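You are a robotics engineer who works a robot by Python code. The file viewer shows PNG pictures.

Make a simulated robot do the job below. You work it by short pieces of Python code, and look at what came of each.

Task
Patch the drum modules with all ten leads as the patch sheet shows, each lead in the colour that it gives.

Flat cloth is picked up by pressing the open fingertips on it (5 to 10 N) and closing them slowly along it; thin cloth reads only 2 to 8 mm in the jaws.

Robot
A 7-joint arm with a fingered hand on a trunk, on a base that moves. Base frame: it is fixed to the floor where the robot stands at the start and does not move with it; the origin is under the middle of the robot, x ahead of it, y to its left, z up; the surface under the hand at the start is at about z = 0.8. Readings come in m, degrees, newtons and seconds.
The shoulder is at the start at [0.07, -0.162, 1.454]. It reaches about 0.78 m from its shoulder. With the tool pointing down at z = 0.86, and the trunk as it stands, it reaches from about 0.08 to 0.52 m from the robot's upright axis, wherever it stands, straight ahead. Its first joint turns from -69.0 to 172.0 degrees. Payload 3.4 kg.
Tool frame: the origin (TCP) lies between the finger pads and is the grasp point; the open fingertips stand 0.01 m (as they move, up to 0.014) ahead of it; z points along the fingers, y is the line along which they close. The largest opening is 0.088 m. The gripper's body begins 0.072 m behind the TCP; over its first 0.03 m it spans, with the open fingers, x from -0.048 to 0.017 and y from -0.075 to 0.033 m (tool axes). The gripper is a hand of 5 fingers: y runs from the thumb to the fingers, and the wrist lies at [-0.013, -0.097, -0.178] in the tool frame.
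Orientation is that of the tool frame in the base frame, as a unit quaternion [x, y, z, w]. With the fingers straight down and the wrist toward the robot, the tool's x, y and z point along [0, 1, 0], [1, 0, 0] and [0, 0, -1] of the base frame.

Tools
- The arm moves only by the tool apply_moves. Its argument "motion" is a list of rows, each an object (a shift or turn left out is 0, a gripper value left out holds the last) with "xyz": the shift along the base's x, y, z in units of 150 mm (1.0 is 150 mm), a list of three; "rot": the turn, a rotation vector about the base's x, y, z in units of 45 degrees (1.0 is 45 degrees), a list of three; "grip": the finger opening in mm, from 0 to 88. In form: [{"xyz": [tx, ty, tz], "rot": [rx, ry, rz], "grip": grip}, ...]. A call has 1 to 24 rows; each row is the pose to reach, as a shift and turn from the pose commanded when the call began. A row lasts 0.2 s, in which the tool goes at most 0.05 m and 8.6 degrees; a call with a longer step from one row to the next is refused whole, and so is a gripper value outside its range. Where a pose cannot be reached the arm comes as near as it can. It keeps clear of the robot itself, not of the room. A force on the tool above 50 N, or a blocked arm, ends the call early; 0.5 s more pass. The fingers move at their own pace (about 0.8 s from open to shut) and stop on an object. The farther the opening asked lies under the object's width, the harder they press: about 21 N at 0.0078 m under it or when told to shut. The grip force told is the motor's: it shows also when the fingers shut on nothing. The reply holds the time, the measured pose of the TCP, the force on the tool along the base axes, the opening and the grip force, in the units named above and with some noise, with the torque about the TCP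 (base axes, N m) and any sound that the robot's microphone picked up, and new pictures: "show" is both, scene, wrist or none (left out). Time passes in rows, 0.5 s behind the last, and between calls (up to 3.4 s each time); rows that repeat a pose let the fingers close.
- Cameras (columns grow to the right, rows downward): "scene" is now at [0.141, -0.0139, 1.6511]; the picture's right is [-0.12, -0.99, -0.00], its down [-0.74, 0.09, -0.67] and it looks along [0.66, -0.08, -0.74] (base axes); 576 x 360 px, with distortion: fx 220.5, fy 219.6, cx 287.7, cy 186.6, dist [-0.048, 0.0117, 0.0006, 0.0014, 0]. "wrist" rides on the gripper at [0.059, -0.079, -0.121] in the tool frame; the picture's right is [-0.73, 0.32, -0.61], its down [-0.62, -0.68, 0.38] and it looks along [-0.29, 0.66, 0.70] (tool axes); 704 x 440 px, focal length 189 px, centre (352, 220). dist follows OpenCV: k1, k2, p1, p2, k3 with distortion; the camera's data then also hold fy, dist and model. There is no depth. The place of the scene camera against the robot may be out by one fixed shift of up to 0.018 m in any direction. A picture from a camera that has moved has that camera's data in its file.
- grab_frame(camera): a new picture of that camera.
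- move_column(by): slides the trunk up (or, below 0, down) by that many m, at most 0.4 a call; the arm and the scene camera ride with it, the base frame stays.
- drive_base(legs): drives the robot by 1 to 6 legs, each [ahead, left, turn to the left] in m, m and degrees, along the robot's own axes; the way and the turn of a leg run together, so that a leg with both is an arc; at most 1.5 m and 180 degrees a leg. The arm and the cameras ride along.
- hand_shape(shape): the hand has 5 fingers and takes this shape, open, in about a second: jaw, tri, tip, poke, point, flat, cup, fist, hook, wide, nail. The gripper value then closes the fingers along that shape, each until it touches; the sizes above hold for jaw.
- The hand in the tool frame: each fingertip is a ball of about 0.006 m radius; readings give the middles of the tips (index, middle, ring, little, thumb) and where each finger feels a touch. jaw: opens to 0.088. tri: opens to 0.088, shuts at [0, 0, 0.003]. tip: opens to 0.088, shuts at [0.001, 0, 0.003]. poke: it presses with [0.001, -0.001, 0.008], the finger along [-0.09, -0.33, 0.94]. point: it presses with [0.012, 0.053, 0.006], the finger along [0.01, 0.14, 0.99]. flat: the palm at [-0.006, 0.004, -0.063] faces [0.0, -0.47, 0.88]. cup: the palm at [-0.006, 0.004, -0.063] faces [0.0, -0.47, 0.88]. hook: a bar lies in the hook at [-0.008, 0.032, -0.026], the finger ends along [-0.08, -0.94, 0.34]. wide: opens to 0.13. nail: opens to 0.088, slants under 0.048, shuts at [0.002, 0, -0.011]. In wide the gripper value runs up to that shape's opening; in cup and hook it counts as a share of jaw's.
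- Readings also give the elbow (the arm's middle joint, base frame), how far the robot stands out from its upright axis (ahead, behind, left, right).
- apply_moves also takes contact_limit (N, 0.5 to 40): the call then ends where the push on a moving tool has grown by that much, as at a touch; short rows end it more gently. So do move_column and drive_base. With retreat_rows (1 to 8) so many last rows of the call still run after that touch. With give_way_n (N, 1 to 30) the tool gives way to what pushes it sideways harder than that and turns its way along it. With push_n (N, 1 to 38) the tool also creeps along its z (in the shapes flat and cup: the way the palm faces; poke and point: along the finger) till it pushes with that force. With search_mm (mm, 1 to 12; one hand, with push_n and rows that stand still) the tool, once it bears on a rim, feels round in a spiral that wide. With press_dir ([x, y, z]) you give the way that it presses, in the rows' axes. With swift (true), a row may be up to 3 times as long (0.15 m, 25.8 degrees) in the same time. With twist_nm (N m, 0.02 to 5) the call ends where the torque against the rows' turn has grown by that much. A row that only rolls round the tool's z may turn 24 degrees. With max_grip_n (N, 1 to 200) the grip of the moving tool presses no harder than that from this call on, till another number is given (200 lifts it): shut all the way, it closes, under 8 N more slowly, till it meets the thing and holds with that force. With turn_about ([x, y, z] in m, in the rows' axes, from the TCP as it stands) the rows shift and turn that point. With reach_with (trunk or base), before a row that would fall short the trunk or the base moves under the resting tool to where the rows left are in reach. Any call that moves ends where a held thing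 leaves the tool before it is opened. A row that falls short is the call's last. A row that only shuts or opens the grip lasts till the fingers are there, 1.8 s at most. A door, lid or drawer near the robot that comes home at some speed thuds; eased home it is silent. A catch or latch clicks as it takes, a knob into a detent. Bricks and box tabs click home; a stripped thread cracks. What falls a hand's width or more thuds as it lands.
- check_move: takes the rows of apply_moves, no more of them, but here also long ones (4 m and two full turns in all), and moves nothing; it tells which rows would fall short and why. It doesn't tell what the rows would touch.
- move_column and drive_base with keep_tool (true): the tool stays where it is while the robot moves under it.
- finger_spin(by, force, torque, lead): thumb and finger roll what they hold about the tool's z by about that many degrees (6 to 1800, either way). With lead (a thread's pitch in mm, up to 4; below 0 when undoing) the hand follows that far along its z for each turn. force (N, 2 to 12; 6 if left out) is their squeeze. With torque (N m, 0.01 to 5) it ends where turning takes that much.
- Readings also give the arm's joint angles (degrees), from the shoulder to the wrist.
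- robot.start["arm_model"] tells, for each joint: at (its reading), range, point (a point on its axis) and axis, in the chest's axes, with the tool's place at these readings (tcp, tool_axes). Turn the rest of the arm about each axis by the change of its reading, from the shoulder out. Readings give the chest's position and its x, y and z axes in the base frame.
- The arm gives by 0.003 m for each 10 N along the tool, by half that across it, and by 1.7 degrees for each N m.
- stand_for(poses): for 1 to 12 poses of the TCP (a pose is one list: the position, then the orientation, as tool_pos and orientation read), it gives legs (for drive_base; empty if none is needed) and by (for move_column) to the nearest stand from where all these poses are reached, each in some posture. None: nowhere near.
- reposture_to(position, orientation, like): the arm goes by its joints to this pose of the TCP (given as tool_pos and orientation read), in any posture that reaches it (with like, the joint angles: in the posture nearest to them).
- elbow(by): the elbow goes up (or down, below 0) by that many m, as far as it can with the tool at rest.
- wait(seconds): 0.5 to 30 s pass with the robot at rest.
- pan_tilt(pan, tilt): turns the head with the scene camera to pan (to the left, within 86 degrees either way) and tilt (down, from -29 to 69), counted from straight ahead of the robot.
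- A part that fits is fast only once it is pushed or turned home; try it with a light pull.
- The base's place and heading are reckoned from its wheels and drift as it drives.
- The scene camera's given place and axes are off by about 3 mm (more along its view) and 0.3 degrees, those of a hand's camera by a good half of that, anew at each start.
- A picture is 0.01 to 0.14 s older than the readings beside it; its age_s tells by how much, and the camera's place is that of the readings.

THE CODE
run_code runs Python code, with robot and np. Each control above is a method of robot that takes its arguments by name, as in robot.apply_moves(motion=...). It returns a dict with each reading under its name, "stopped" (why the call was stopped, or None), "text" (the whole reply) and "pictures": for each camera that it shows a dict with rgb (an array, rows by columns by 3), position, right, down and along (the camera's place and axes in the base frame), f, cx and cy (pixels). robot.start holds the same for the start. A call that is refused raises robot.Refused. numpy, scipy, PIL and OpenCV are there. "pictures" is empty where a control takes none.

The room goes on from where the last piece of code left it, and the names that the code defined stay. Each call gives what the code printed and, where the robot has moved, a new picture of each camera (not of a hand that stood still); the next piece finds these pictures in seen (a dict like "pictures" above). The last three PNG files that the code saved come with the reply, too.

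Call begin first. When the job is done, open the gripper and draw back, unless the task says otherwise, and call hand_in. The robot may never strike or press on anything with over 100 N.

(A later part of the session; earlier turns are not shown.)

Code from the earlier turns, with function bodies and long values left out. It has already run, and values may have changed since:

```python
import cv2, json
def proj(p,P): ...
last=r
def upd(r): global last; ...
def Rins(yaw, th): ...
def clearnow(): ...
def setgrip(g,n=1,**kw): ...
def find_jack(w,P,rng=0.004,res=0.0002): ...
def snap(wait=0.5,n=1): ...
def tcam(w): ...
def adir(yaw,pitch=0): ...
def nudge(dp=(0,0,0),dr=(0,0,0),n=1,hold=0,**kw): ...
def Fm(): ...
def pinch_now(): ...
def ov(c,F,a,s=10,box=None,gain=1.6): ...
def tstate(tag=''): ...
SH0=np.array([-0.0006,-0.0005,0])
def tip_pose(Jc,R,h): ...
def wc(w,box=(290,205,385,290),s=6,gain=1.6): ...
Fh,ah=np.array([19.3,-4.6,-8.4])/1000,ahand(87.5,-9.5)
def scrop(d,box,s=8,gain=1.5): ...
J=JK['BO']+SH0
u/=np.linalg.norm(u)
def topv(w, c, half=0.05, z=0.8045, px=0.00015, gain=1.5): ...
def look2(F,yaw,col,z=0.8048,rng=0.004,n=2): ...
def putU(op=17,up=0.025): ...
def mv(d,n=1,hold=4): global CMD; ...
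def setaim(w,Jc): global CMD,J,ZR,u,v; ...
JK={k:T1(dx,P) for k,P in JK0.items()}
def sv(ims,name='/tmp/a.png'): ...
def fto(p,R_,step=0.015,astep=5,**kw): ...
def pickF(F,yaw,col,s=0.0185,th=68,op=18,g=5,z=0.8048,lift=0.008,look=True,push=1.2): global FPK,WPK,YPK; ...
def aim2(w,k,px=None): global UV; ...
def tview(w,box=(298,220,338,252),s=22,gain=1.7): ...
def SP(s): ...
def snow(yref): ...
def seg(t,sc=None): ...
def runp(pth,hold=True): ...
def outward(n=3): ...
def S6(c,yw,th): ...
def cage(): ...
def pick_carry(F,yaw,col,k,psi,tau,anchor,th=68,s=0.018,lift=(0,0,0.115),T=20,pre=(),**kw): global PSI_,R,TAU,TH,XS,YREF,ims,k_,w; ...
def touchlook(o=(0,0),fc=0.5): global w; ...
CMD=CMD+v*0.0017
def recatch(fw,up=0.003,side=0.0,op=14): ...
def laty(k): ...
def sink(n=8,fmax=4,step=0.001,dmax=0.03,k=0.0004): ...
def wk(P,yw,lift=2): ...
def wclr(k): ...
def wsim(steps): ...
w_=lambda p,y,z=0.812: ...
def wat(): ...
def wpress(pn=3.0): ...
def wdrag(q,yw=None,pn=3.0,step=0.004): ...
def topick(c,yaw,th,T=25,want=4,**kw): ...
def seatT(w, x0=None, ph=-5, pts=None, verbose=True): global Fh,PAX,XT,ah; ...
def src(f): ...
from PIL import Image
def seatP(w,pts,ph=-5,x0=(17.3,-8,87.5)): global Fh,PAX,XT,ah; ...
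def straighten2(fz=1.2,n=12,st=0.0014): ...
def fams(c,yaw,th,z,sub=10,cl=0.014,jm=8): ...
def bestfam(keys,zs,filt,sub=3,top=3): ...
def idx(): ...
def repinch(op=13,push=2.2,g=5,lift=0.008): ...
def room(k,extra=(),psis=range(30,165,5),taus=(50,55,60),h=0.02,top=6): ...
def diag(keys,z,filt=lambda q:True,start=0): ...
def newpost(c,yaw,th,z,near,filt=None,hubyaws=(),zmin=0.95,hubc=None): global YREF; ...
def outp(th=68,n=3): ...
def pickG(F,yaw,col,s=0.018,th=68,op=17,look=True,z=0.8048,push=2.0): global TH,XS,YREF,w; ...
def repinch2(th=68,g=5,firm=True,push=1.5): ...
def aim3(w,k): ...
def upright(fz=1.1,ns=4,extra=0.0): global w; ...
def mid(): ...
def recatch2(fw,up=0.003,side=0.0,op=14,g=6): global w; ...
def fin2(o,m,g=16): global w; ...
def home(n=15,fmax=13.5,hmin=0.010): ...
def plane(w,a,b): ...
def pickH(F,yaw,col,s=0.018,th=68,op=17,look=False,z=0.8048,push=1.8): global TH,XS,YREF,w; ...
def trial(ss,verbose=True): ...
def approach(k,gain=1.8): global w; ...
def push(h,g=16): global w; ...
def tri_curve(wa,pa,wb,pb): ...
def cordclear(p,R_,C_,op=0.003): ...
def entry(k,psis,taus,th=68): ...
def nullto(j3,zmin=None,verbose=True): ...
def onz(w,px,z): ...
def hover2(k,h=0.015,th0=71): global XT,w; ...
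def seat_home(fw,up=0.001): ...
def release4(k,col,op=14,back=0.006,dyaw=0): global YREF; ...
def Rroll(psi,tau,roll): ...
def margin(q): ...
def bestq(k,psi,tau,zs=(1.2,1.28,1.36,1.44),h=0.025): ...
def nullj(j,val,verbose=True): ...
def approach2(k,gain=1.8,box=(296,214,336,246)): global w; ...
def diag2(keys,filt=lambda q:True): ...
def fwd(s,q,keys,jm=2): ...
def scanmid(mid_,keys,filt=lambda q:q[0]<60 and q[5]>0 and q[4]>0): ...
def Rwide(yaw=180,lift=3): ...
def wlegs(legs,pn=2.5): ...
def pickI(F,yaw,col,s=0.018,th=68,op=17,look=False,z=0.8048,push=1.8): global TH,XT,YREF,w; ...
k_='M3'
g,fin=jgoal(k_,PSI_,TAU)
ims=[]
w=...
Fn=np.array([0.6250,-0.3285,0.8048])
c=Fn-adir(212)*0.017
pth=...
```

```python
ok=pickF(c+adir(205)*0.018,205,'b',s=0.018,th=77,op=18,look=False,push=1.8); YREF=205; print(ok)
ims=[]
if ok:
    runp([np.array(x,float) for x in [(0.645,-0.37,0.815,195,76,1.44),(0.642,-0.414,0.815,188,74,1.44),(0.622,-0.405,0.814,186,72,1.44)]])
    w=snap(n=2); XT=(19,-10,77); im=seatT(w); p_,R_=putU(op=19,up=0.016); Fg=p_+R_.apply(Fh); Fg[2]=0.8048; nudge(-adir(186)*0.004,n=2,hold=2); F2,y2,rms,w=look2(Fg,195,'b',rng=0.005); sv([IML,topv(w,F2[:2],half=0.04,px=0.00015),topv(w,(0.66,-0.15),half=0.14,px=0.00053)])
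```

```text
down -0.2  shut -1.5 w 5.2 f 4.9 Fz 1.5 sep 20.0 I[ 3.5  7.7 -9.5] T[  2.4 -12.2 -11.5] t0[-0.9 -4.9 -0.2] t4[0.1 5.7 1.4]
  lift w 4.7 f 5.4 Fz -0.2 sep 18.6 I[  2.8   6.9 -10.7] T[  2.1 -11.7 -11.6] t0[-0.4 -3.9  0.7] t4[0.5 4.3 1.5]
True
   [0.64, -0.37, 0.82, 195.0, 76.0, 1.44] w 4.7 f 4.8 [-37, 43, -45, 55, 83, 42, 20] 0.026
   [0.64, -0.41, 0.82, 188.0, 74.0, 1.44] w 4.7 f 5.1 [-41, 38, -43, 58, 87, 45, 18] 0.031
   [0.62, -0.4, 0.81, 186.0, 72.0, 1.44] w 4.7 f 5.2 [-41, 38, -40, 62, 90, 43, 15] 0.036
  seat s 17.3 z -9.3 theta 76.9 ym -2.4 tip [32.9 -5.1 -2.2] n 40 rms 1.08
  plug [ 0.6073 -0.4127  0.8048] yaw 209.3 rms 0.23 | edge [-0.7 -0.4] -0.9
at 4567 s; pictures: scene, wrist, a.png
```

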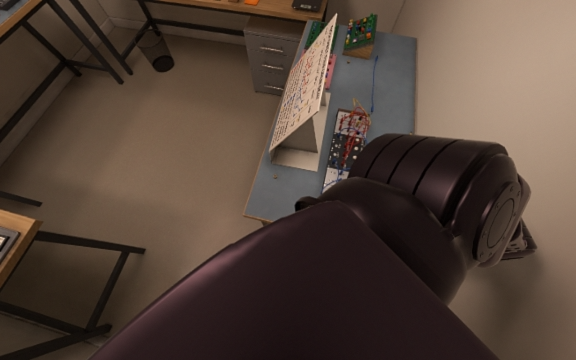

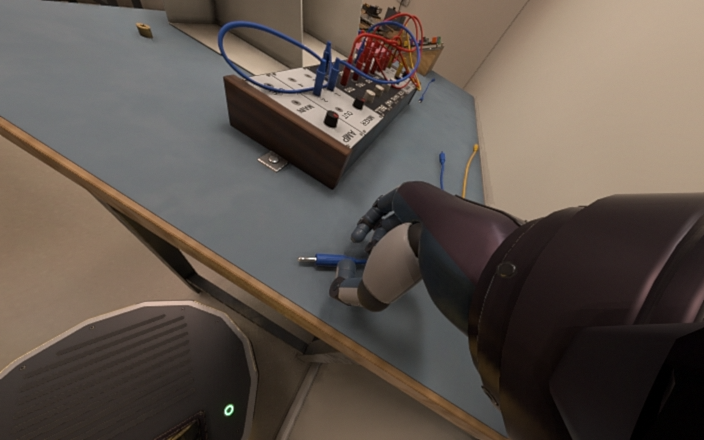

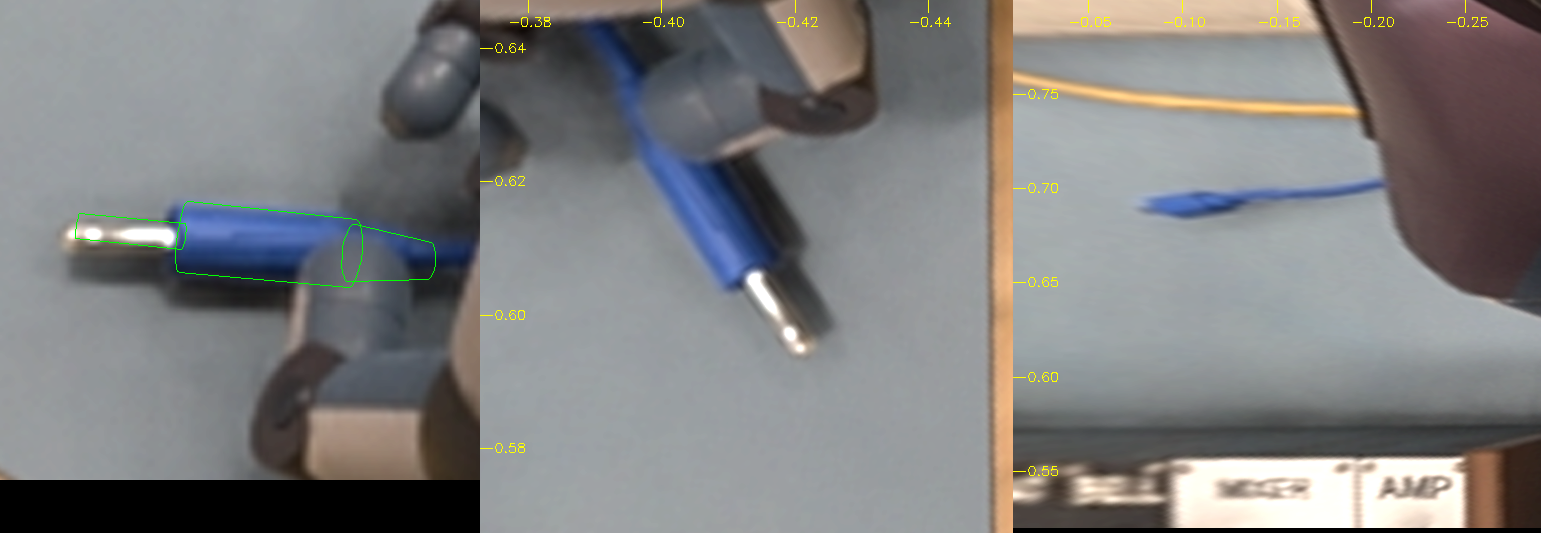

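```python
Fn=np.array([0.6062,-0.4133,0.8048]); c=Fn-adir(210)*0.018; z=1.44
pth=[np.r_[c+[0,0,0.02],209,69,z],np.r_[c+[0,0,0.002],209,69,z],(0.60,-0.41,0.818,220,72,z),(0.572,-0.42,0.82,228,74,z),(0.575,-0.41,0.815,226,68,z),(0.555,-0.39,0.87,232,80,z),(0.53,-0.34,0.925,240,98,z),(0.505,-0.28,0.95,243,116,z),(0.485,-0.24,0.955,240,127,z)]
print(trial(pth))
```

```text
[0.622, -0.404, 0.825, 209.0, 69.0, 1.44] m 25 arm 15 hand 12 wall [-35, 44, -53, 53, 67, 48, 30]
    [0.622, -0.404, 0.807, 209.0, 69.0, 1.44] m 31 arm 15 hand 12 table [-30, 40, -56, 43, 63, 50, 35]
    [0.6, -0.41, 0.818, 220.0, 72.0, 1.44] m 33 arm 22 hand 16 table [-32, 45, -54, 56, 63, 44, 22]
    [0.572, -0.42, 0.82, 228.0, 74.0, 1.44] m 34 arm 45 hand 26 table [-32, 47, -53, 63, 64, 38, 11]
    [0.575, -0.41, 0.815, 226.0, 68.0, 1.44] m 37 arm 51 hand 20 table [-26, 46, -60, 53, 56, 44, 28]
    [0.555, -0.39, 0.87, 232.0, 80.0, 1.44] m 23 arm 26 hand 11 case [-43, 57, -40, 85, 80, 29, -13]
    [0.53, -0.34, 0.925, 240.0, 98.0, 1.44] m 17 arm 19 hand 42 case [-48, 67, -33, 104, 120, 36, -65]
    [0.505, -0.28, 0.95, 243.0, 116.0, 1.44] m 19 arm 32 hand 62 M2 [-41, 70, -35, 109, 136, 49, -90]
    [0.485, -0.24, 0.955, 240.0, 127.0, 1.44] m 21 arm 46 hand 64 M2 [-32, 65, -35, 107, 143, 57, -105]
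True
at 4567 s; pictures: none, as the robot has not moved
```

```python
ok=pickI(Fn,209,'b',th=70); print(ok); ims=[]
if ok:
    runp([np.array(x,float) for x in [(0.60,-0.412,0.816,222,70,z),(0.572,-0.42,0.816,232,70,z),(0.577,-0.414,0.816,232,69,z)]]); tstate(); print(outp(69)); w=snap(n=2); im=seatT(w); sv([im,topv(w,(0.66,-0.2),half=0.14,px=0.00053)])
```

```text
down -1.2  shut -1.7 w 6.2 f 2.4 Fz 1.2 sep 17.6 I[  2.5   6.6 -10.5] T[  1.7 -10.9 -12.5] t0[-0.6 -2.7  0.2] t4[-0.9  4.2  3.4]
  lift w 4.8 f 3.5 Fz -0.1 sep 18.1 I[ 2.3  7.  -9.8] T[  1.7 -10.9 -12.5] t0[ 0.1 -4.7  1.1] t4[0.4 4.7 2.7]
  outward 3.8
  z 0.8059
  shut w 7.0 f 3.6 Fz 2.5 sep 18.9 I[  3.3   8.9 -11.4] T[  2.  -10.  -11.8] t0[-0.8 -3.4  0.6] t4[-0.7  4.1  3.2]
  lift w 6.7 f 3.1 Fz 0.1 sep 18.9 I[  3.3   8.9 -11.4] T[  2.4 -10.  -10.8] t0[-1.9 -4.9  1.1] t4[0.1 5.  1. ]
  outward 2.5
  seat s 19.5 z -6.2 theta 79.6 ym -0.5 tip [35.3 -3.4 -0.2] n 45 rms 1.13
True
   [0.6, -0.41, 0.82, 222.0, 70.0, 1.44] w 6.1 f 3.2 [-31, 45, -56, 53, 59, 45, 26] 0.031
   [0.57, -0.42, 0.82, 232.0, 70.0, 1.44] w 6.1 f 3.1 [-28, 47, -58, 57, 54, 41, 22] 0.058
   [0.58, -0.41, 0.82, 232.0, 69.0, 1.44] w 6.1 f 2.8 [-27, 47, -60, 55, 52, 43, 27] 0.050
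 w 6.1 f 3.1 Fz 0.1 sep 19.3 I[  3.4   9.  -10.1] T[  2.4 -10.1 -12.4] t0[-2.  -3.9  0.8] t4[-0.5  5.8  2.5]
3.525190439057264
  seat s 20.1 z -7.8 theta 75.9 ym -0.6 tip [35.5 -3.5  0.5] n 40 rms 1.10
at 4596 s; pictures: scene, wrist, a.png
```

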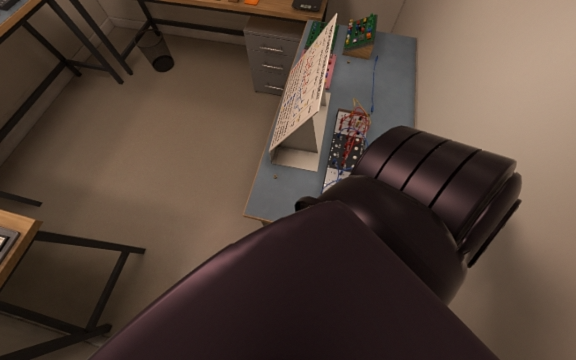

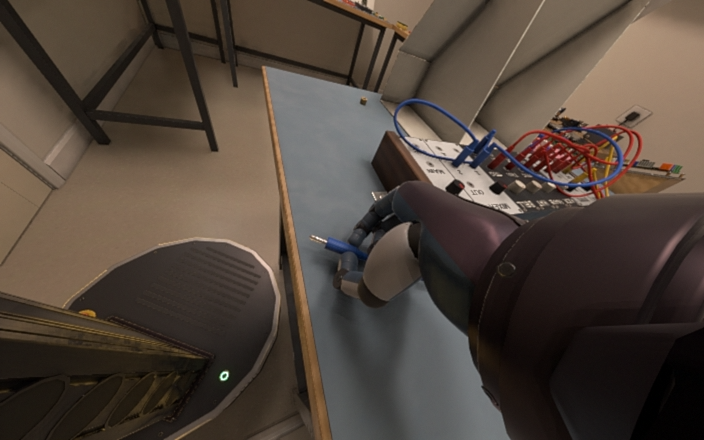

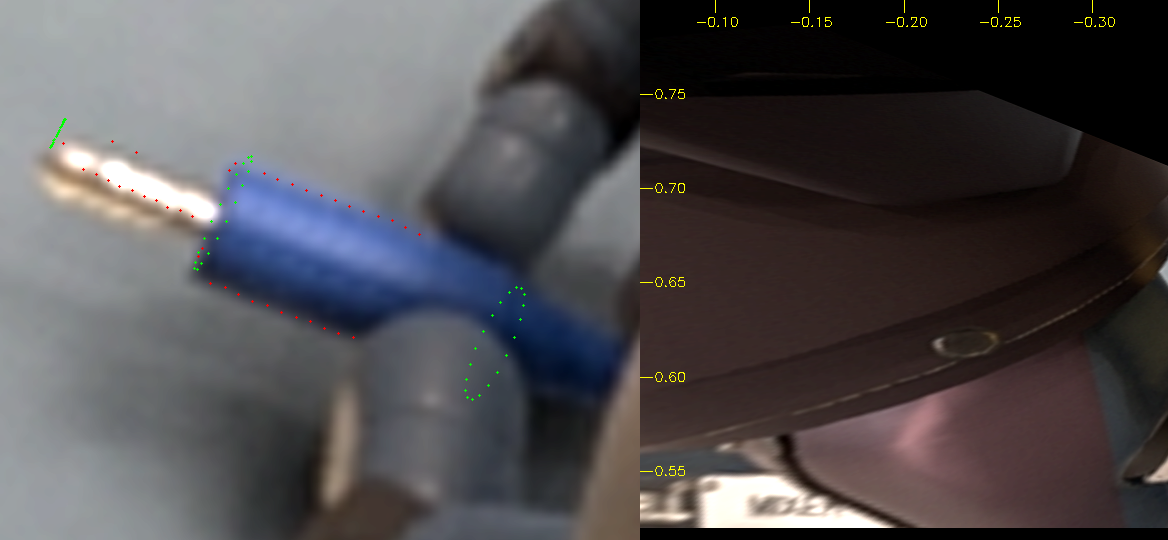

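```python
def repinch3(fw,th=68,g=5,push=1.5,op=12):
    r=nudge([0,0,-0.014],n=8,contact_limit=1.2); setgrip(op,n=3); nudge(adir(snow(YREF)[3])*fw+[0,0,0.001],n=2,hold=1)
    upd(robot.apply_moves(motion=[{}]*5,push_n=push,press_dir=[0,0,-1])); print('  z %.4f'%pinch_now()[2])
    upd(robot.apply_moves(motion=[{'grip':0}]*6,max_grip_n=g)); tstate('  shut'); nudge([0,0,0.008],n=3,hold=2); tstate('  lift'); o=outp(th); print('  outward %.1f'%o)
seg(np.array([0.583,-0.406,0.814,230,67,z])); repinch3(0.0035,67); w=snap(n=2); XT=(18,-10,68); im=seatT(w); sv([im,wc(w)])
```

```text
z 0.8061
  shut w 6.0 f 3.2 Fz 1.1 sep 18.0 I[ 3.   8.  -9.9] T[  2.4  -9.9 -11.8] t0[-1.8 -2.   0.4] t4[0.2 3.8 2.6]
  lift w 5.6 f 3.1 Fz -0.1 sep 18.0 I[ 3.   8.  -9.9] T[  2.4  -9.9 -11.8] t0[-0.5 -4.1  0.5] t4[-0.6  5.1  2. ]
  outward 2.8
  seat s 17.5 z -8.9 theta 71.3 ym -1.0 tip [32.2 -3.7  1.2] n 38 rms 1.23
at 4607 s; pictures: scene, wrist, a.png
```

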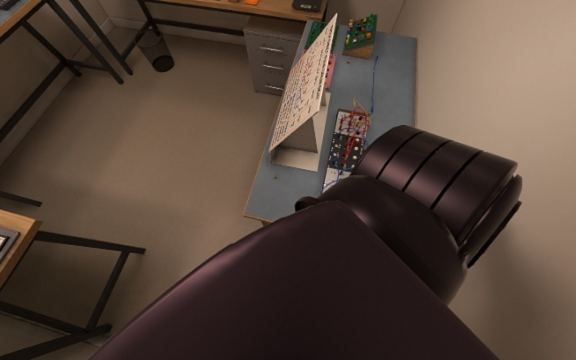

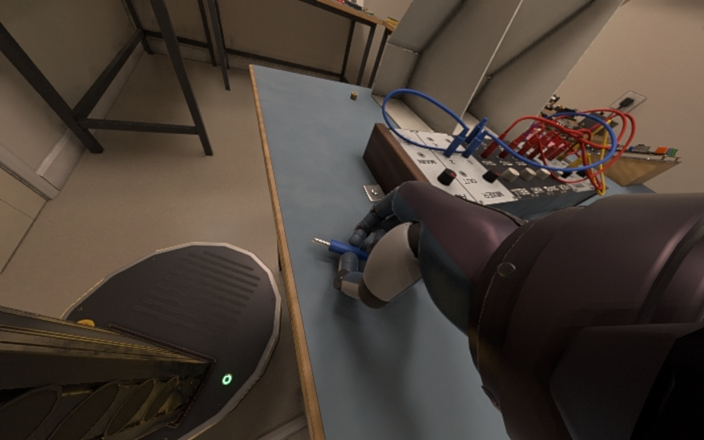

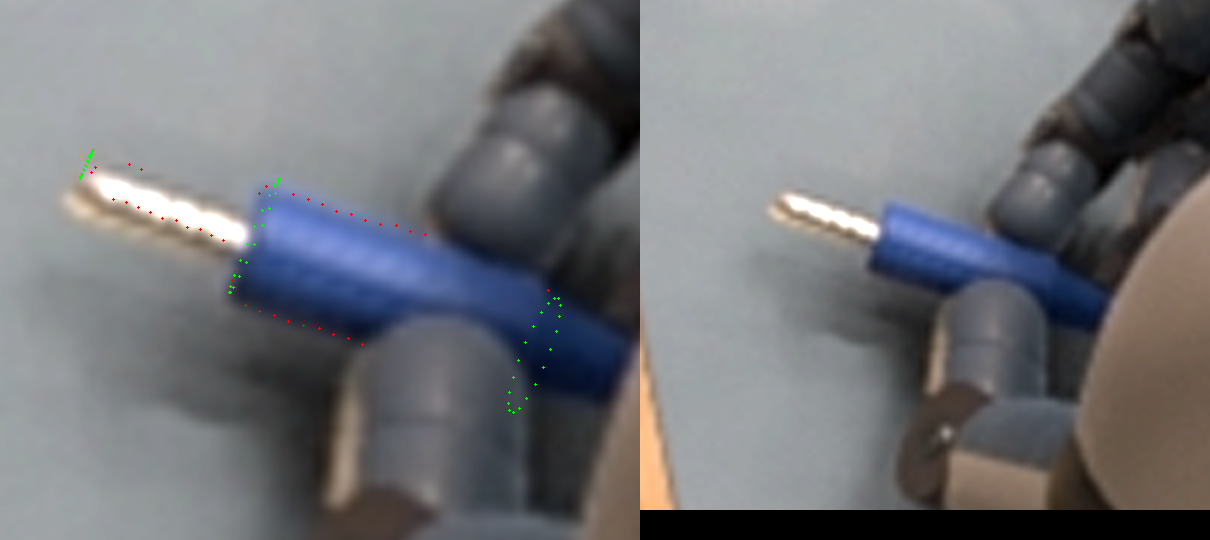

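```python
car=[(0.578,-0.398,0.875,232,78,z),(0.535,-0.345,0.925,240,98,z),(0.505,-0.28,0.95,243,116,z),(0.485,-0.24,0.953,240,127,z)]
ims=[]
if trial(car):
    ok=runp([np.array(x,float) for x in car]); w=snap(n=2); Image.fromarray(scrop(w,(100,40,560,440),s=2,gain=1.4)).save('/tmp/b.png'); sv([cv2.resize(i,None,fx=0.6,fy=0.6) for i in ims])
```

```text
[0.578, -0.398, 0.875, 232.0, 78.0, 1.44] m 21 arm 22 hand 18 case [-45, 57, -41, 82, 73, 33, -4]
    [0.535, -0.345, 0.925, 240.0, 98.0, 1.44] m 14 arm 14 hand 51 case [-51, 66, -31, 105, 119, 36, -65]
    [0.505, -0.28, 0.95, 243.0, 116.0, 1.44] m 16 arm 27 hand 62 M2 [-42, 69, -34, 110, 136, 49, -91]
    [0.485, -0.24, 0.953, 240.0, 127.0, 1.44] m 22 arm 44 hand 63 M2 [-33, 64, -34, 107, 142, 57, -106]
   [0.58, -0.4, 0.88, 232.0, 78.0, 1.44] w 5.5 f 3.2 [-46, 57, -40, 83, 73, 32, -5] 0.021
   elbow by -0.012 -> [0.6721, -0.3487, 1.2899]
   [0.54, -0.34, 0.92, 240.0, 98.0, 1.44] w 5.5 f 2.9 [-19, 75, -75, 105, 120, 50, -54] 0.072
   [0.5, -0.28, 0.95, 243.0, 116.0, 1.44] w 5.5 f 3.0 [-13, 76, -72, 110, 136, 59, -80] 0.082
   [0.48, -0.24, 0.95, 240.0, 127.0, 1.44] w 5.5 f 2.7 [-7, 72, -69, 108, 144, 66, -93] 0.092
at 4623 s; pictures: scene, wrist, b.png, a.png
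```

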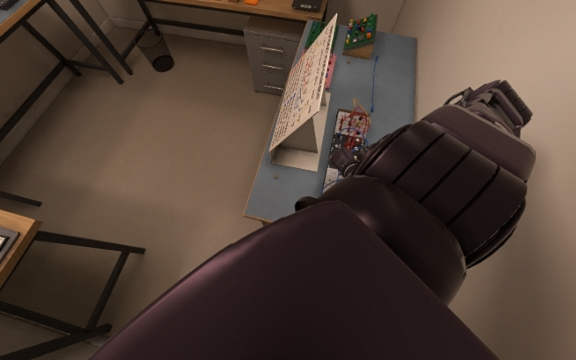

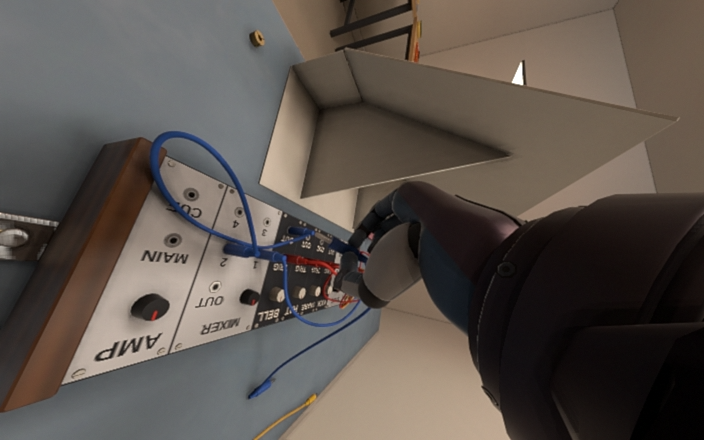

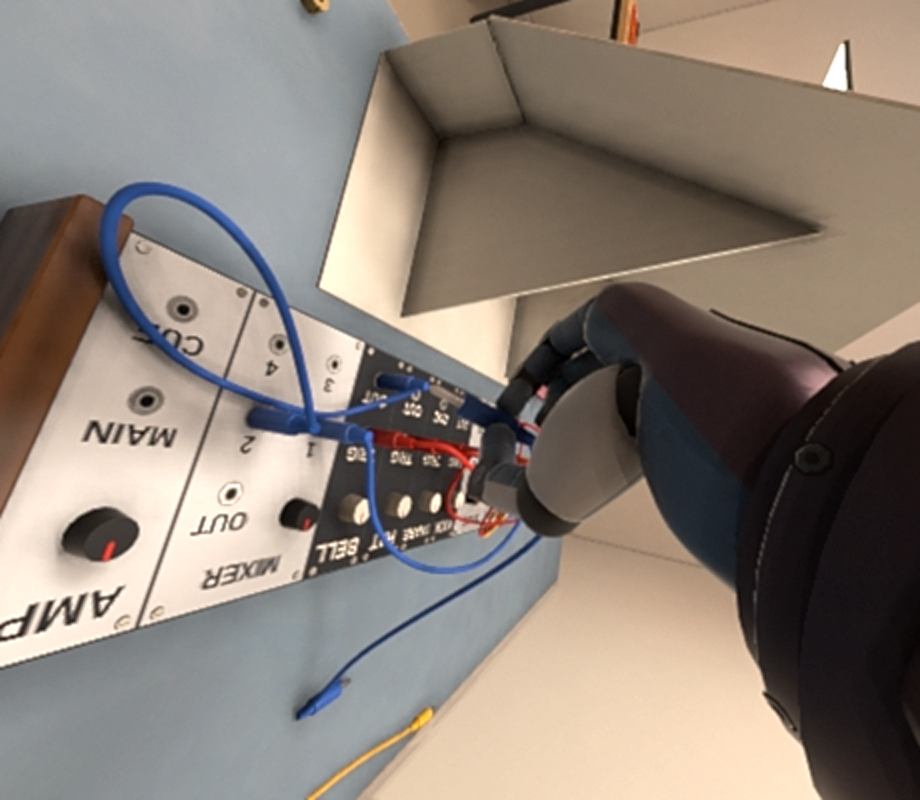

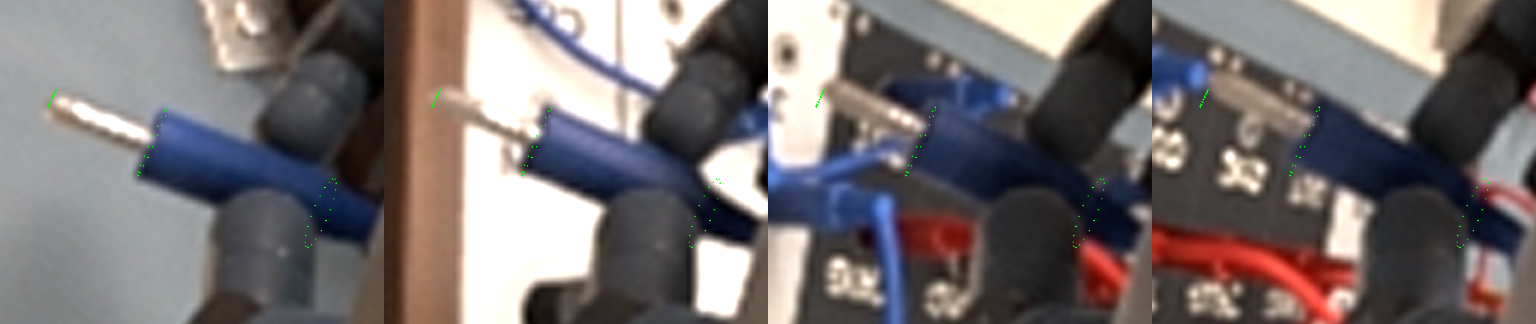

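```python
ims=[]; runp([np.array((0.48,-0.232,0.942,240,132,z))]); nullto(-6); tstate()
keys=[np.r_[JK[k_]+[0.006,0.004,0.075],222,138,z],np.r_[JK[k_]+[0.006,0.004,0.055],214,145,z],np.r_[fin[1],z]]
print(trial(keys)); w=snap(n=2); sv([ims[0],ov(tcam(w),Fh,ah,s=10,box=(305,220,369,274))])
```

```text
[0.48, -0.23, 0.94, 240.0, 132.0, 1.44] w 5.5 f 3.1 [-6, 68, -69, 104, 144, 68, -98] 0.093
  null 3 [-41.3, 38.2, -4.1, 103.3, 139.7, 41.3, -136.6] 0.038
 w 4.7 f 2.8 Fz -1.2 sep 17.9 I[ 3.   8.  -9.9] T[  3.   -9.8 -11.4] t0[ 0.1 -4.6  1. ] t4[0.1 4.9 1.5]
    [0.469, -0.222, 0.92, 222.0, 138.0, 1.44] m 24 arm 48 hand 37 M1 [-28, 27, -6, 95, 136, 57, -139]
    [0.469, -0.222, 0.9, 214.0, 145.0, 1.44] m 17 arm 47 hand 20 BO [-20, 20, -7, 84, 127, 64, -137]
    [0.463, -0.226, 0.865, 214.0, 145.0, 1.44] m 18 arm 42 hand 11 case [-16, 18, -9, 72, 122, 60, -130]
True
at 4634 s; pictures: scene, wrist, a.png
```

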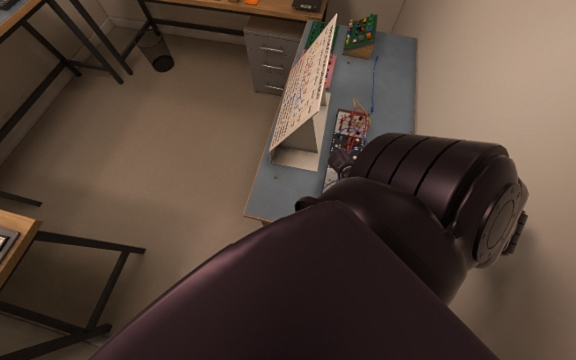

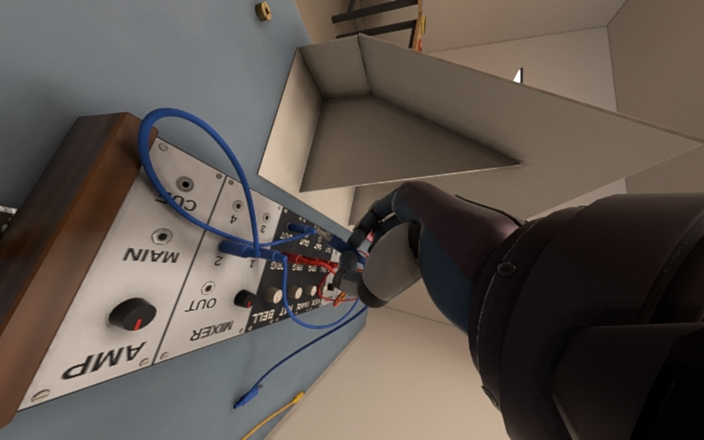

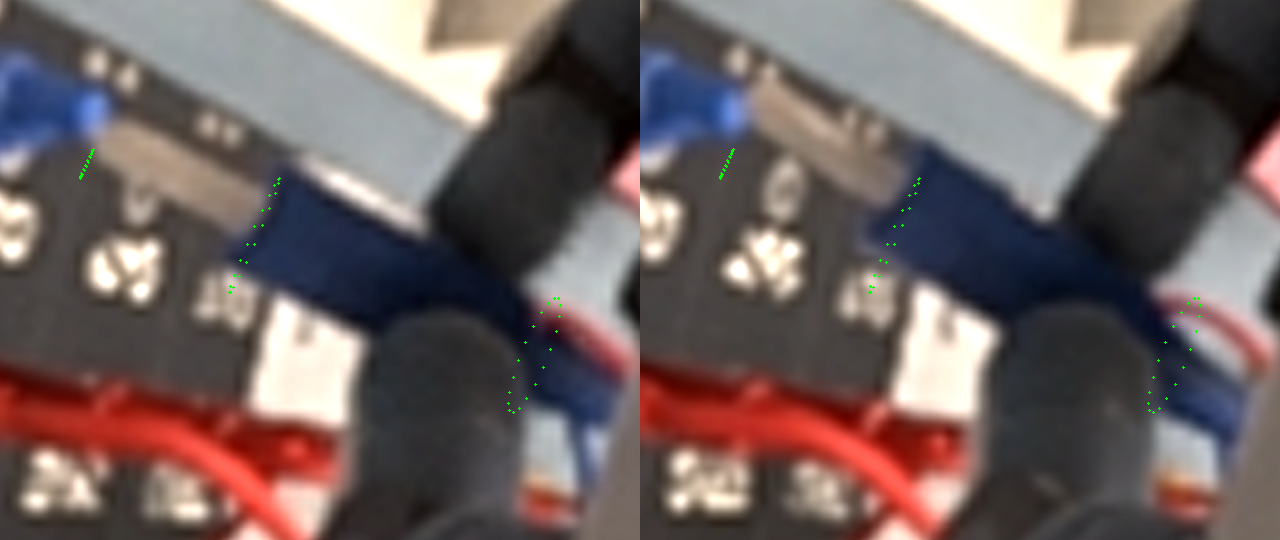

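```python
w=snap(n=3); im0=scrop(w,(305,215,369,269),s=10,gain=2.2); im1=seatP(w,((316.3,228.0),(330.8,239.5)),x0=(18,-9,90)); im2=seatT(w); tstate(); print(outward(3)); sv([im1,im2])
entry('M3',[26,30,34,38],[55,60,65],th=90)
```

```text
seat [20.  -6.6 95.6] res [ 0.2  0.4 -0.2 -0.5] ym -0.9
  seat s 19.3 z -8.9 theta 88.5 ym -0.9 tip [35.7 -3.8 -8.1] n 48 rms 0.80
 w 4.7 f 3.0 Fz -0.3 sep 17.9 I[ 3.   8.  -9.9] T[  3.   -9.8 -11.4] t0[ 0.  -4.6  0.3] t4[0.  5.1 1.3]
0.0010893559667480965
26 55: 2BO/16BO/10BO/12case | 60: 3BO/16BO/10BO/12case | 65: 5BO/16BO/10BO/11case
30 55: 2BO/15M2/10M2/12case | 60: 3BO/15M2/10M2/12case | 65: 5BO/15M2/10M2/11case
34 55: 2BO/14M2/9M2/11M2 | 60: 4BO/14M2/9M2/11M2 | 65: 6BO/14M2/9M2/11case
38 55: 1M1/12M2/7M2/10M2 | 60: 4M1/12M2/7M2/10M2 | 65: 7M1/12M2/7M2/10M2
at 4640 s; pictures: scene, wrist, a.png
```

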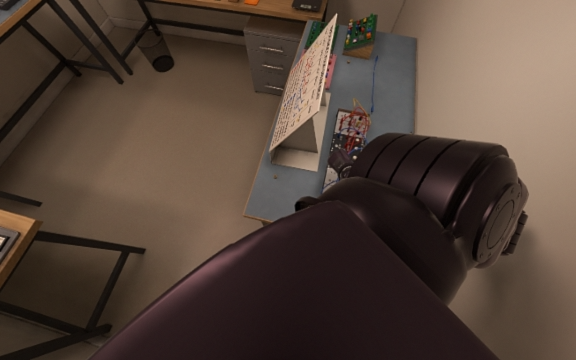

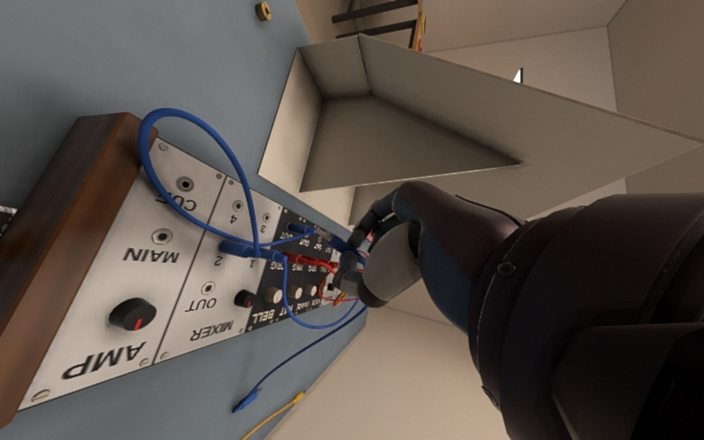

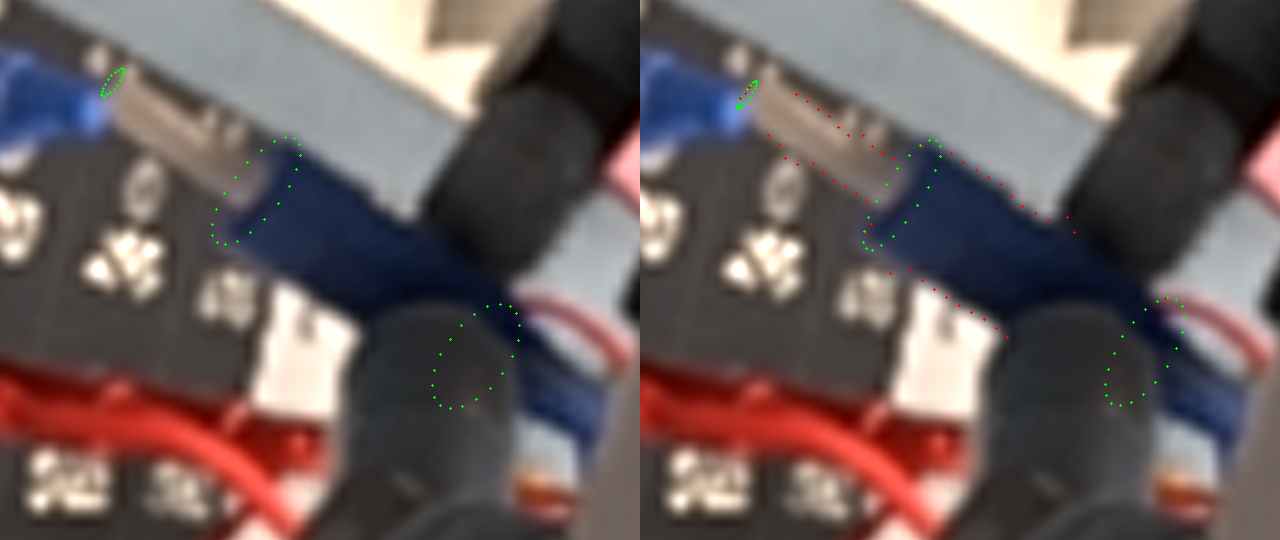

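```python
PSI_,TAU=36,63; R=Rins(PSI_,TAU)
keys=[np.r_[JK[k_]+[0.010,0.006,0.075],224,142,z],np.r_[JK[k_]+[0.012,0.008,0.052],216,153,z],np.r_[JK[k_]+[0.012,0.008,0.03],216,153,z],np.r_[fin[1][:3],216,153,z]]
print(trial(keys)); ims=[]
runp([np.array(keys[0])]); r=fto(*SP(keys[1]),step=0.008,astep=3,contact_limit=3,hold=2); YREF=216; print(r['stopped']); w=snap(n=3); tstate(); im=seatT(w); print(outward(2),last['joint angles'],Fm(),clearnow())
sv([im,scrop(w,(240,160,400,295),s=4,gain=1.8)]); print(proj(w,JK[k_]+SH0))
```

```text
[0.473, -0.22, 0.92, 224.0, 142.0, 1.44] m 25 arm 48 hand 36 M1 [-28, 26, -6, 93, 131, 56, -139]
    [0.475, -0.218, 0.897, 216.0, 153.0, 1.44] m 17 arm 43 hand 14 BO [-18, 19, -8, 77, 118, 64, -135]
    [0.475, -0.218, 0.875, 216.0, 153.0, 1.44] m 17 arm 41 hand 6 M1 [-15, 18, -9, 69, 114, 62, -130]
    [0.463, -0.226, 0.865, 216.0, 153.0, 1.44] m 19 arm 37 hand 8 M2 [-13, 16, -10, 65, 112, 62, -128]
True
   [0.47, -0.22, 0.92, 224.0, 142.0, 1.44] w 5.2 f 3.5 [-28, 26, -6, 93, 131, 57, -140] 0.074
None
 w 5.2 f 3.4 Fz -0.3 sep 18.5 I[ 3.   8.  -9.9] T[  1.8 -10.4 -11.6] t0[-1.9 -3.5  2.3] t4[-0.1  5.6  1.6]
  seat s 18.7 z -8.7 theta 87.3 ym -1.2 tip [35.1 -4.1 -7.2] n 48 rms 0.76
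0.003279627756707379 [-18.7, 19.1, -7.8, 77.7, 118.4, 64.5, -135.6] [-0.08  0.33 -0.06] 0.07119668555755279
[[290.5462 215.327 ]]
at 4649 s; pictures: scene, wrist, a.png
```

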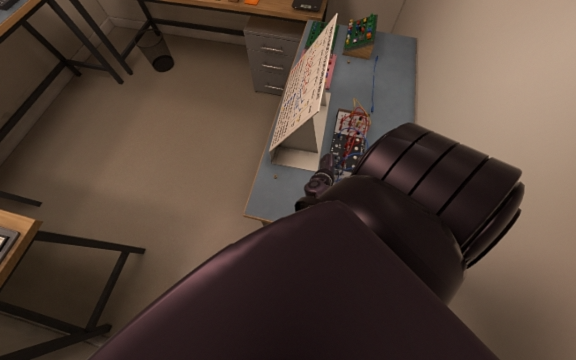

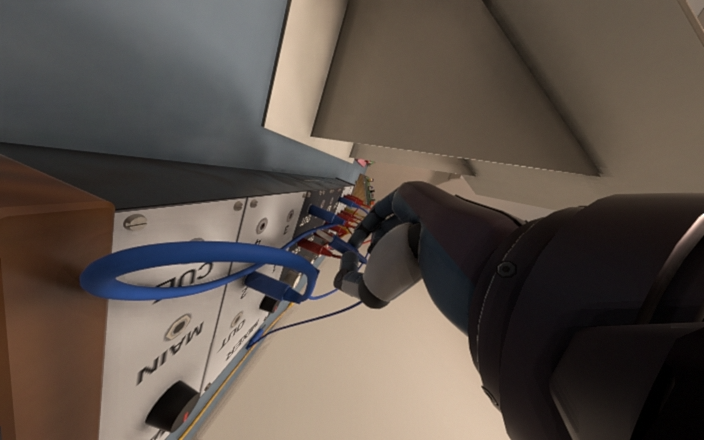

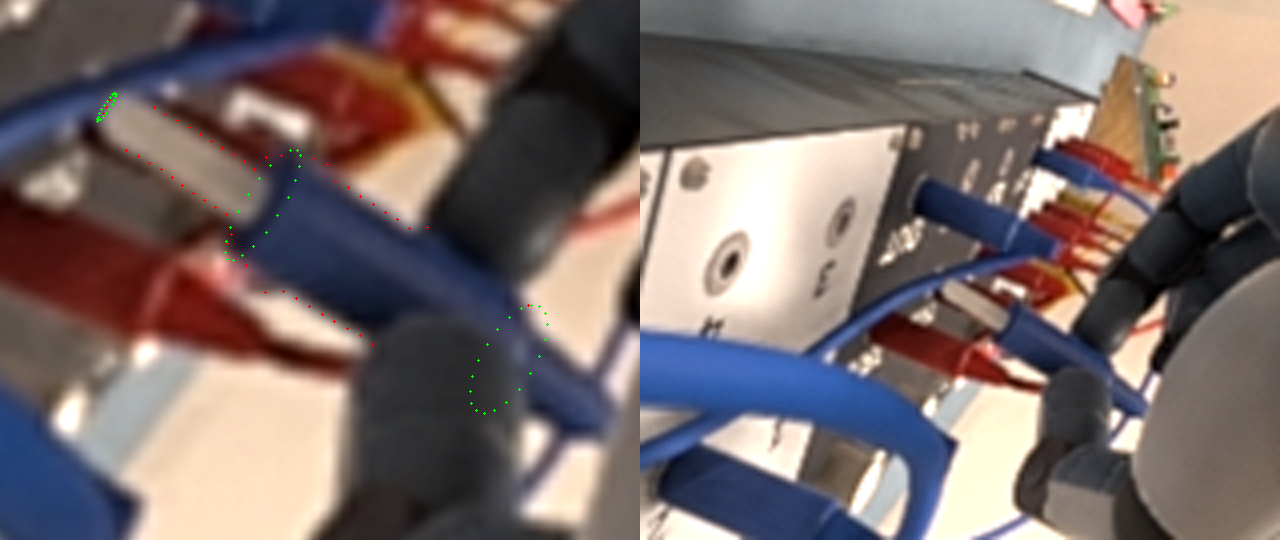

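```python
def hover3(k,h=0.014,box=(280,205,340,250),gain=1.7):
    global w
    t=tip_pose(JK[k]+SH0,R,h); t=t if isinstance(t,tuple) else (t,R)
    r=fto(*t,step=0.005,astep=2,contact_limit=3,hold=2); print(r['stopped']); w=snap(n=3); tstate(); im=seatT(w); print(outward(2),last['joint angles'],Fm(),clearnow())
    f=find_jack(w,JK[k]+SH0); print(f[:2] if f is not None else None); aim2(w,k,f[0] if (f is not None and f[1]>0.55) else proj(w,JK[k]+SH0)[0]); sv([im,tview(w,box=box,s=12,gain=gain)])
hover3('M3')
```

```text
None
 w 4.7 f 3.1 Fz -0.2 sep 17.0 I[ 3.   8.  -9.9] T[  2.3  -8.8 -12.2] t0[-1.8 -4.1  1.6] t4[-0.4  3.4  1.3]
  seat s 18.4 z -8.6 theta 87.3 ym -0.4 tip [34.7 -3.2 -7.1] n 48 rms 0.75
0.004761536183704883 [-17.4, 18.3, -8.7, 75.1, 116.6, 64.7, -133.9] [ 0.14  0.14 -0.05] 0.07066902480277476
(array([298.0254, 222.0317]), 0.7931290847231833)
  J shift [ 0.3 -0.   1.1] tip [ 1.6 -0.3 14.6] axis [-0.38  0.16 -0.91]
at 4656 s; pictures: scene, wrist, a.png
```

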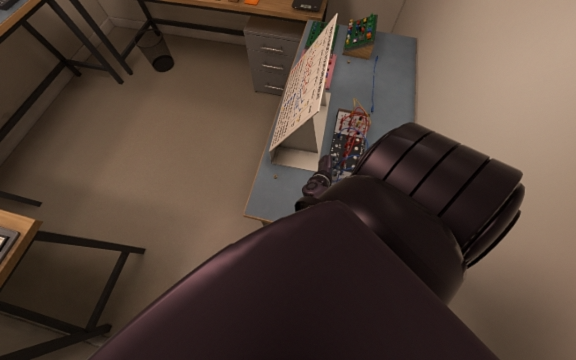

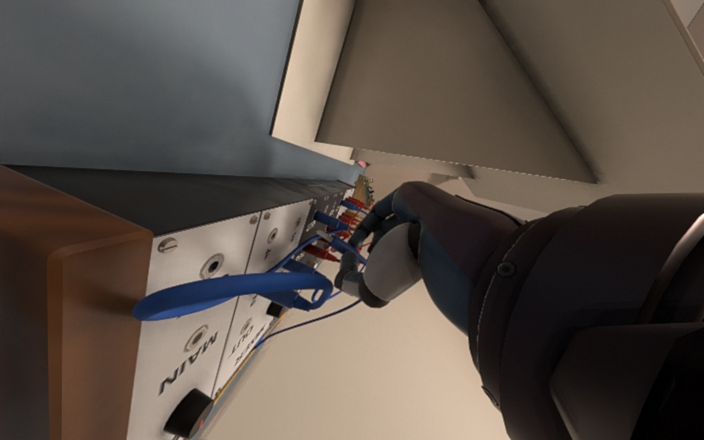

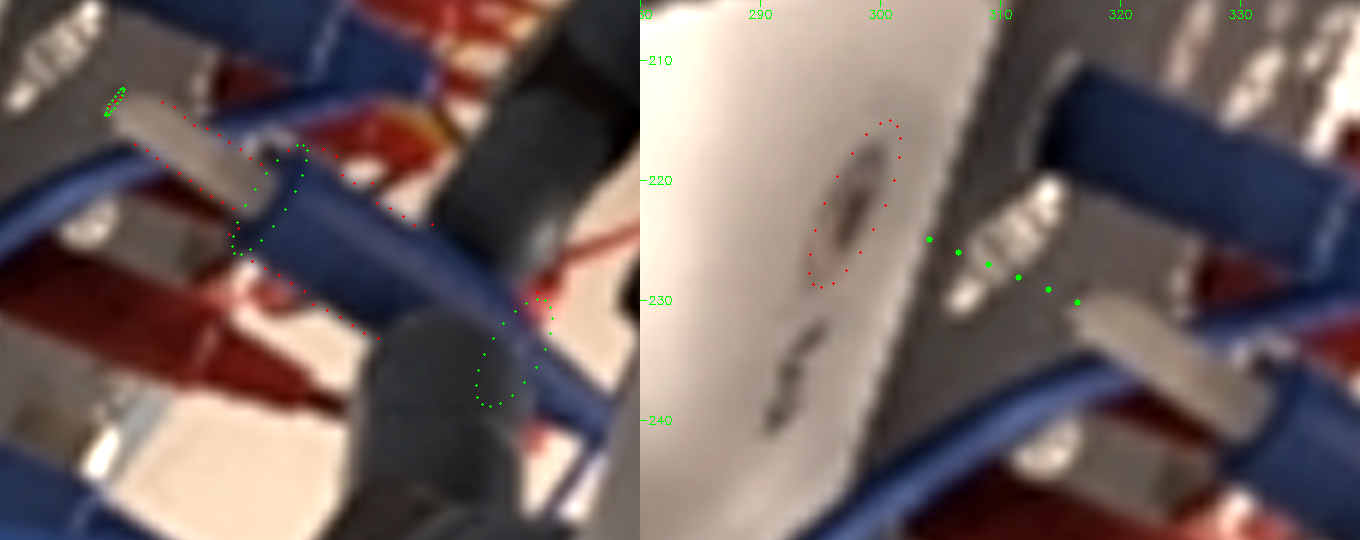

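```python
box=(296,214,336,246)
mv(-u*0.002+[0,0,0.005]-CMD,hold=2); print(Fm()); w=snap(n=4); im=seatT(w); aim3(w,k_) or setaim(w,J); tstate(); sv([im,tview(w,box=box,s=16,gain=1.7)])
```

```text
[ 0.52 -0.28  0.41]
  seat s 19.2 z -9.1 theta 86.4 ym -0.4 tip [35.5 -3.3 -7. ] n 47 rms 0.78
  J shift [ 0.1 -0.   0.4] tip [-2.2  0.6  4.1] axis [-0.37  0.15 -0.92]
 w 4.7 f 3.2 Fz 0.0 sep 17.0 I[ 3.   8.  -9.9] T[  2.3  -8.8 -12.2] t0[-2.4 -4.4  2.2] t4[-0.3  4.3  2.1]
at 4658 s; pictures: scene, wrist, a.png
```

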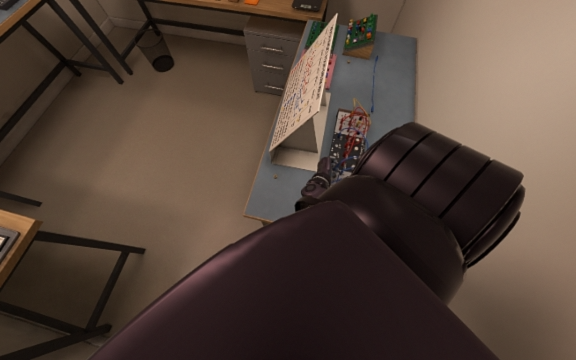

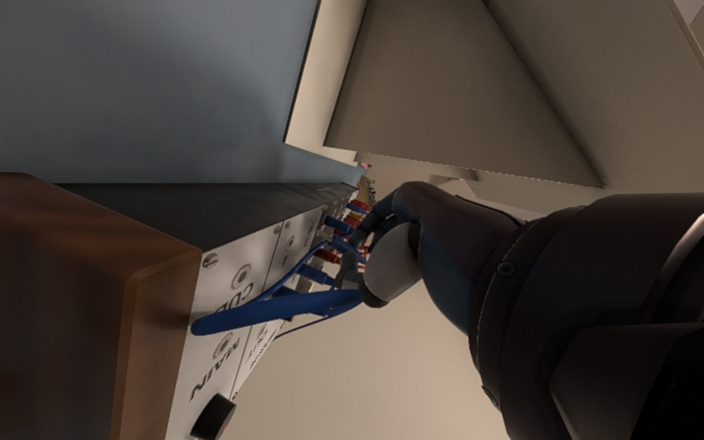

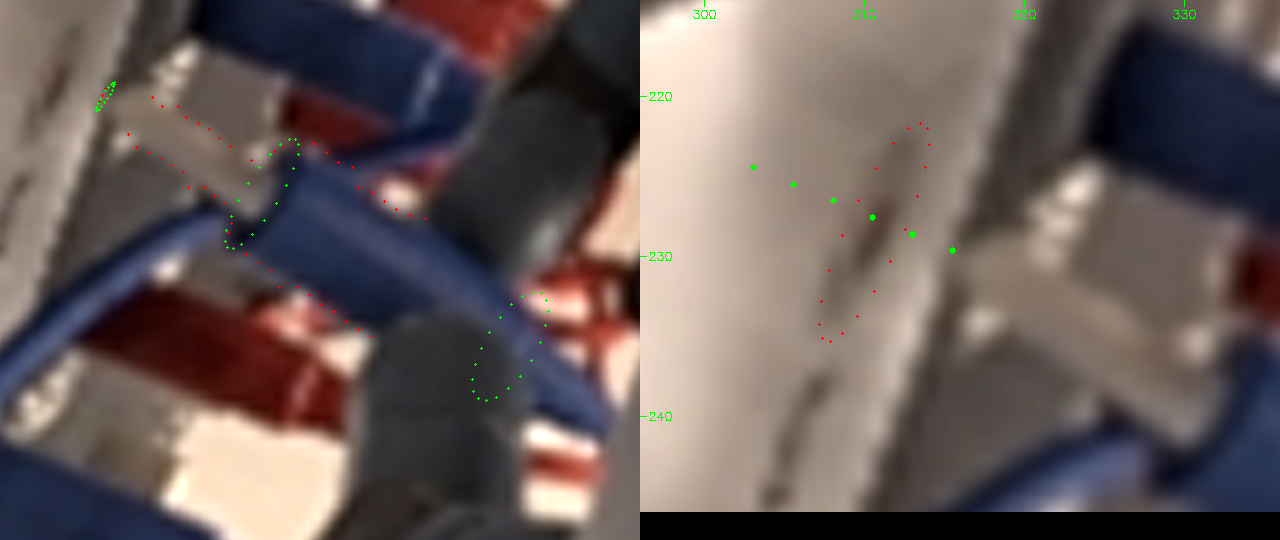

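```python
z_,im=touchlook((-2.2,0)); sv([tview(w,box=box,s=18,gain=1.8)])
```

```text
(-2.2, 0) z -1.2 F [-0.  -0.4  0.6] w 4.8 read [-2.5  0.7 -0.4]
at 4666 s; pictures: scene, wrist, a.png
```

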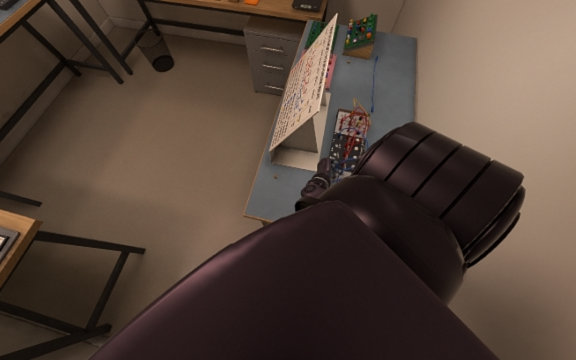

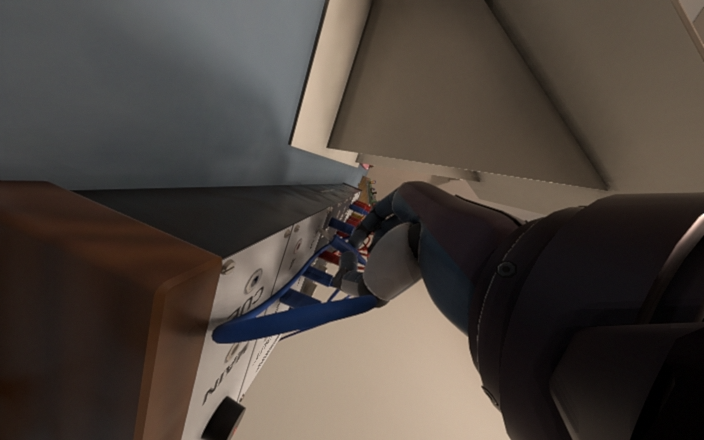

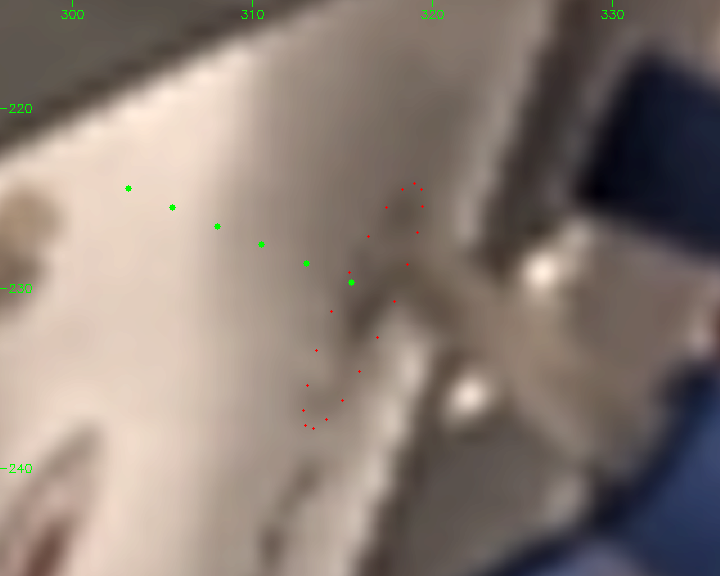

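```python
wa=w; mv([0,0,0.0045],hold=3); w=snap(n=6); tstate()
def enh(w,box,s=18,lo=None,hi=None):
    a=w['rgb'][box[1]:box[3],box[0]:box[2]].astype(float); lo=np.percentile(a,2) if lo is None else lo; hi=np.percentile(a,97) if hi is None else hi
    d=dict(w); d['rgb']=np.clip((w['rgb'].astype(float)-lo)/(hi-lo)*255,0,255).astype(np.uint8); return tview(d,box=box,s=s,gain=1.0)
bx=(304,218,334,244); sv([enh(wa,bx,22,40,110),enh(w,bx,22,40,110)])
```

```text
w 4.7 f 3.0 Fz -0.0 sep 18.1 I[ 3.   8.  -9.9] T[  1.5  -9.9 -12.2] t0[-0.7 -4.7  1.8] t4[0.5 4.3 3. ]
at 4668 s; pictures: scene, wrist, a.png
```

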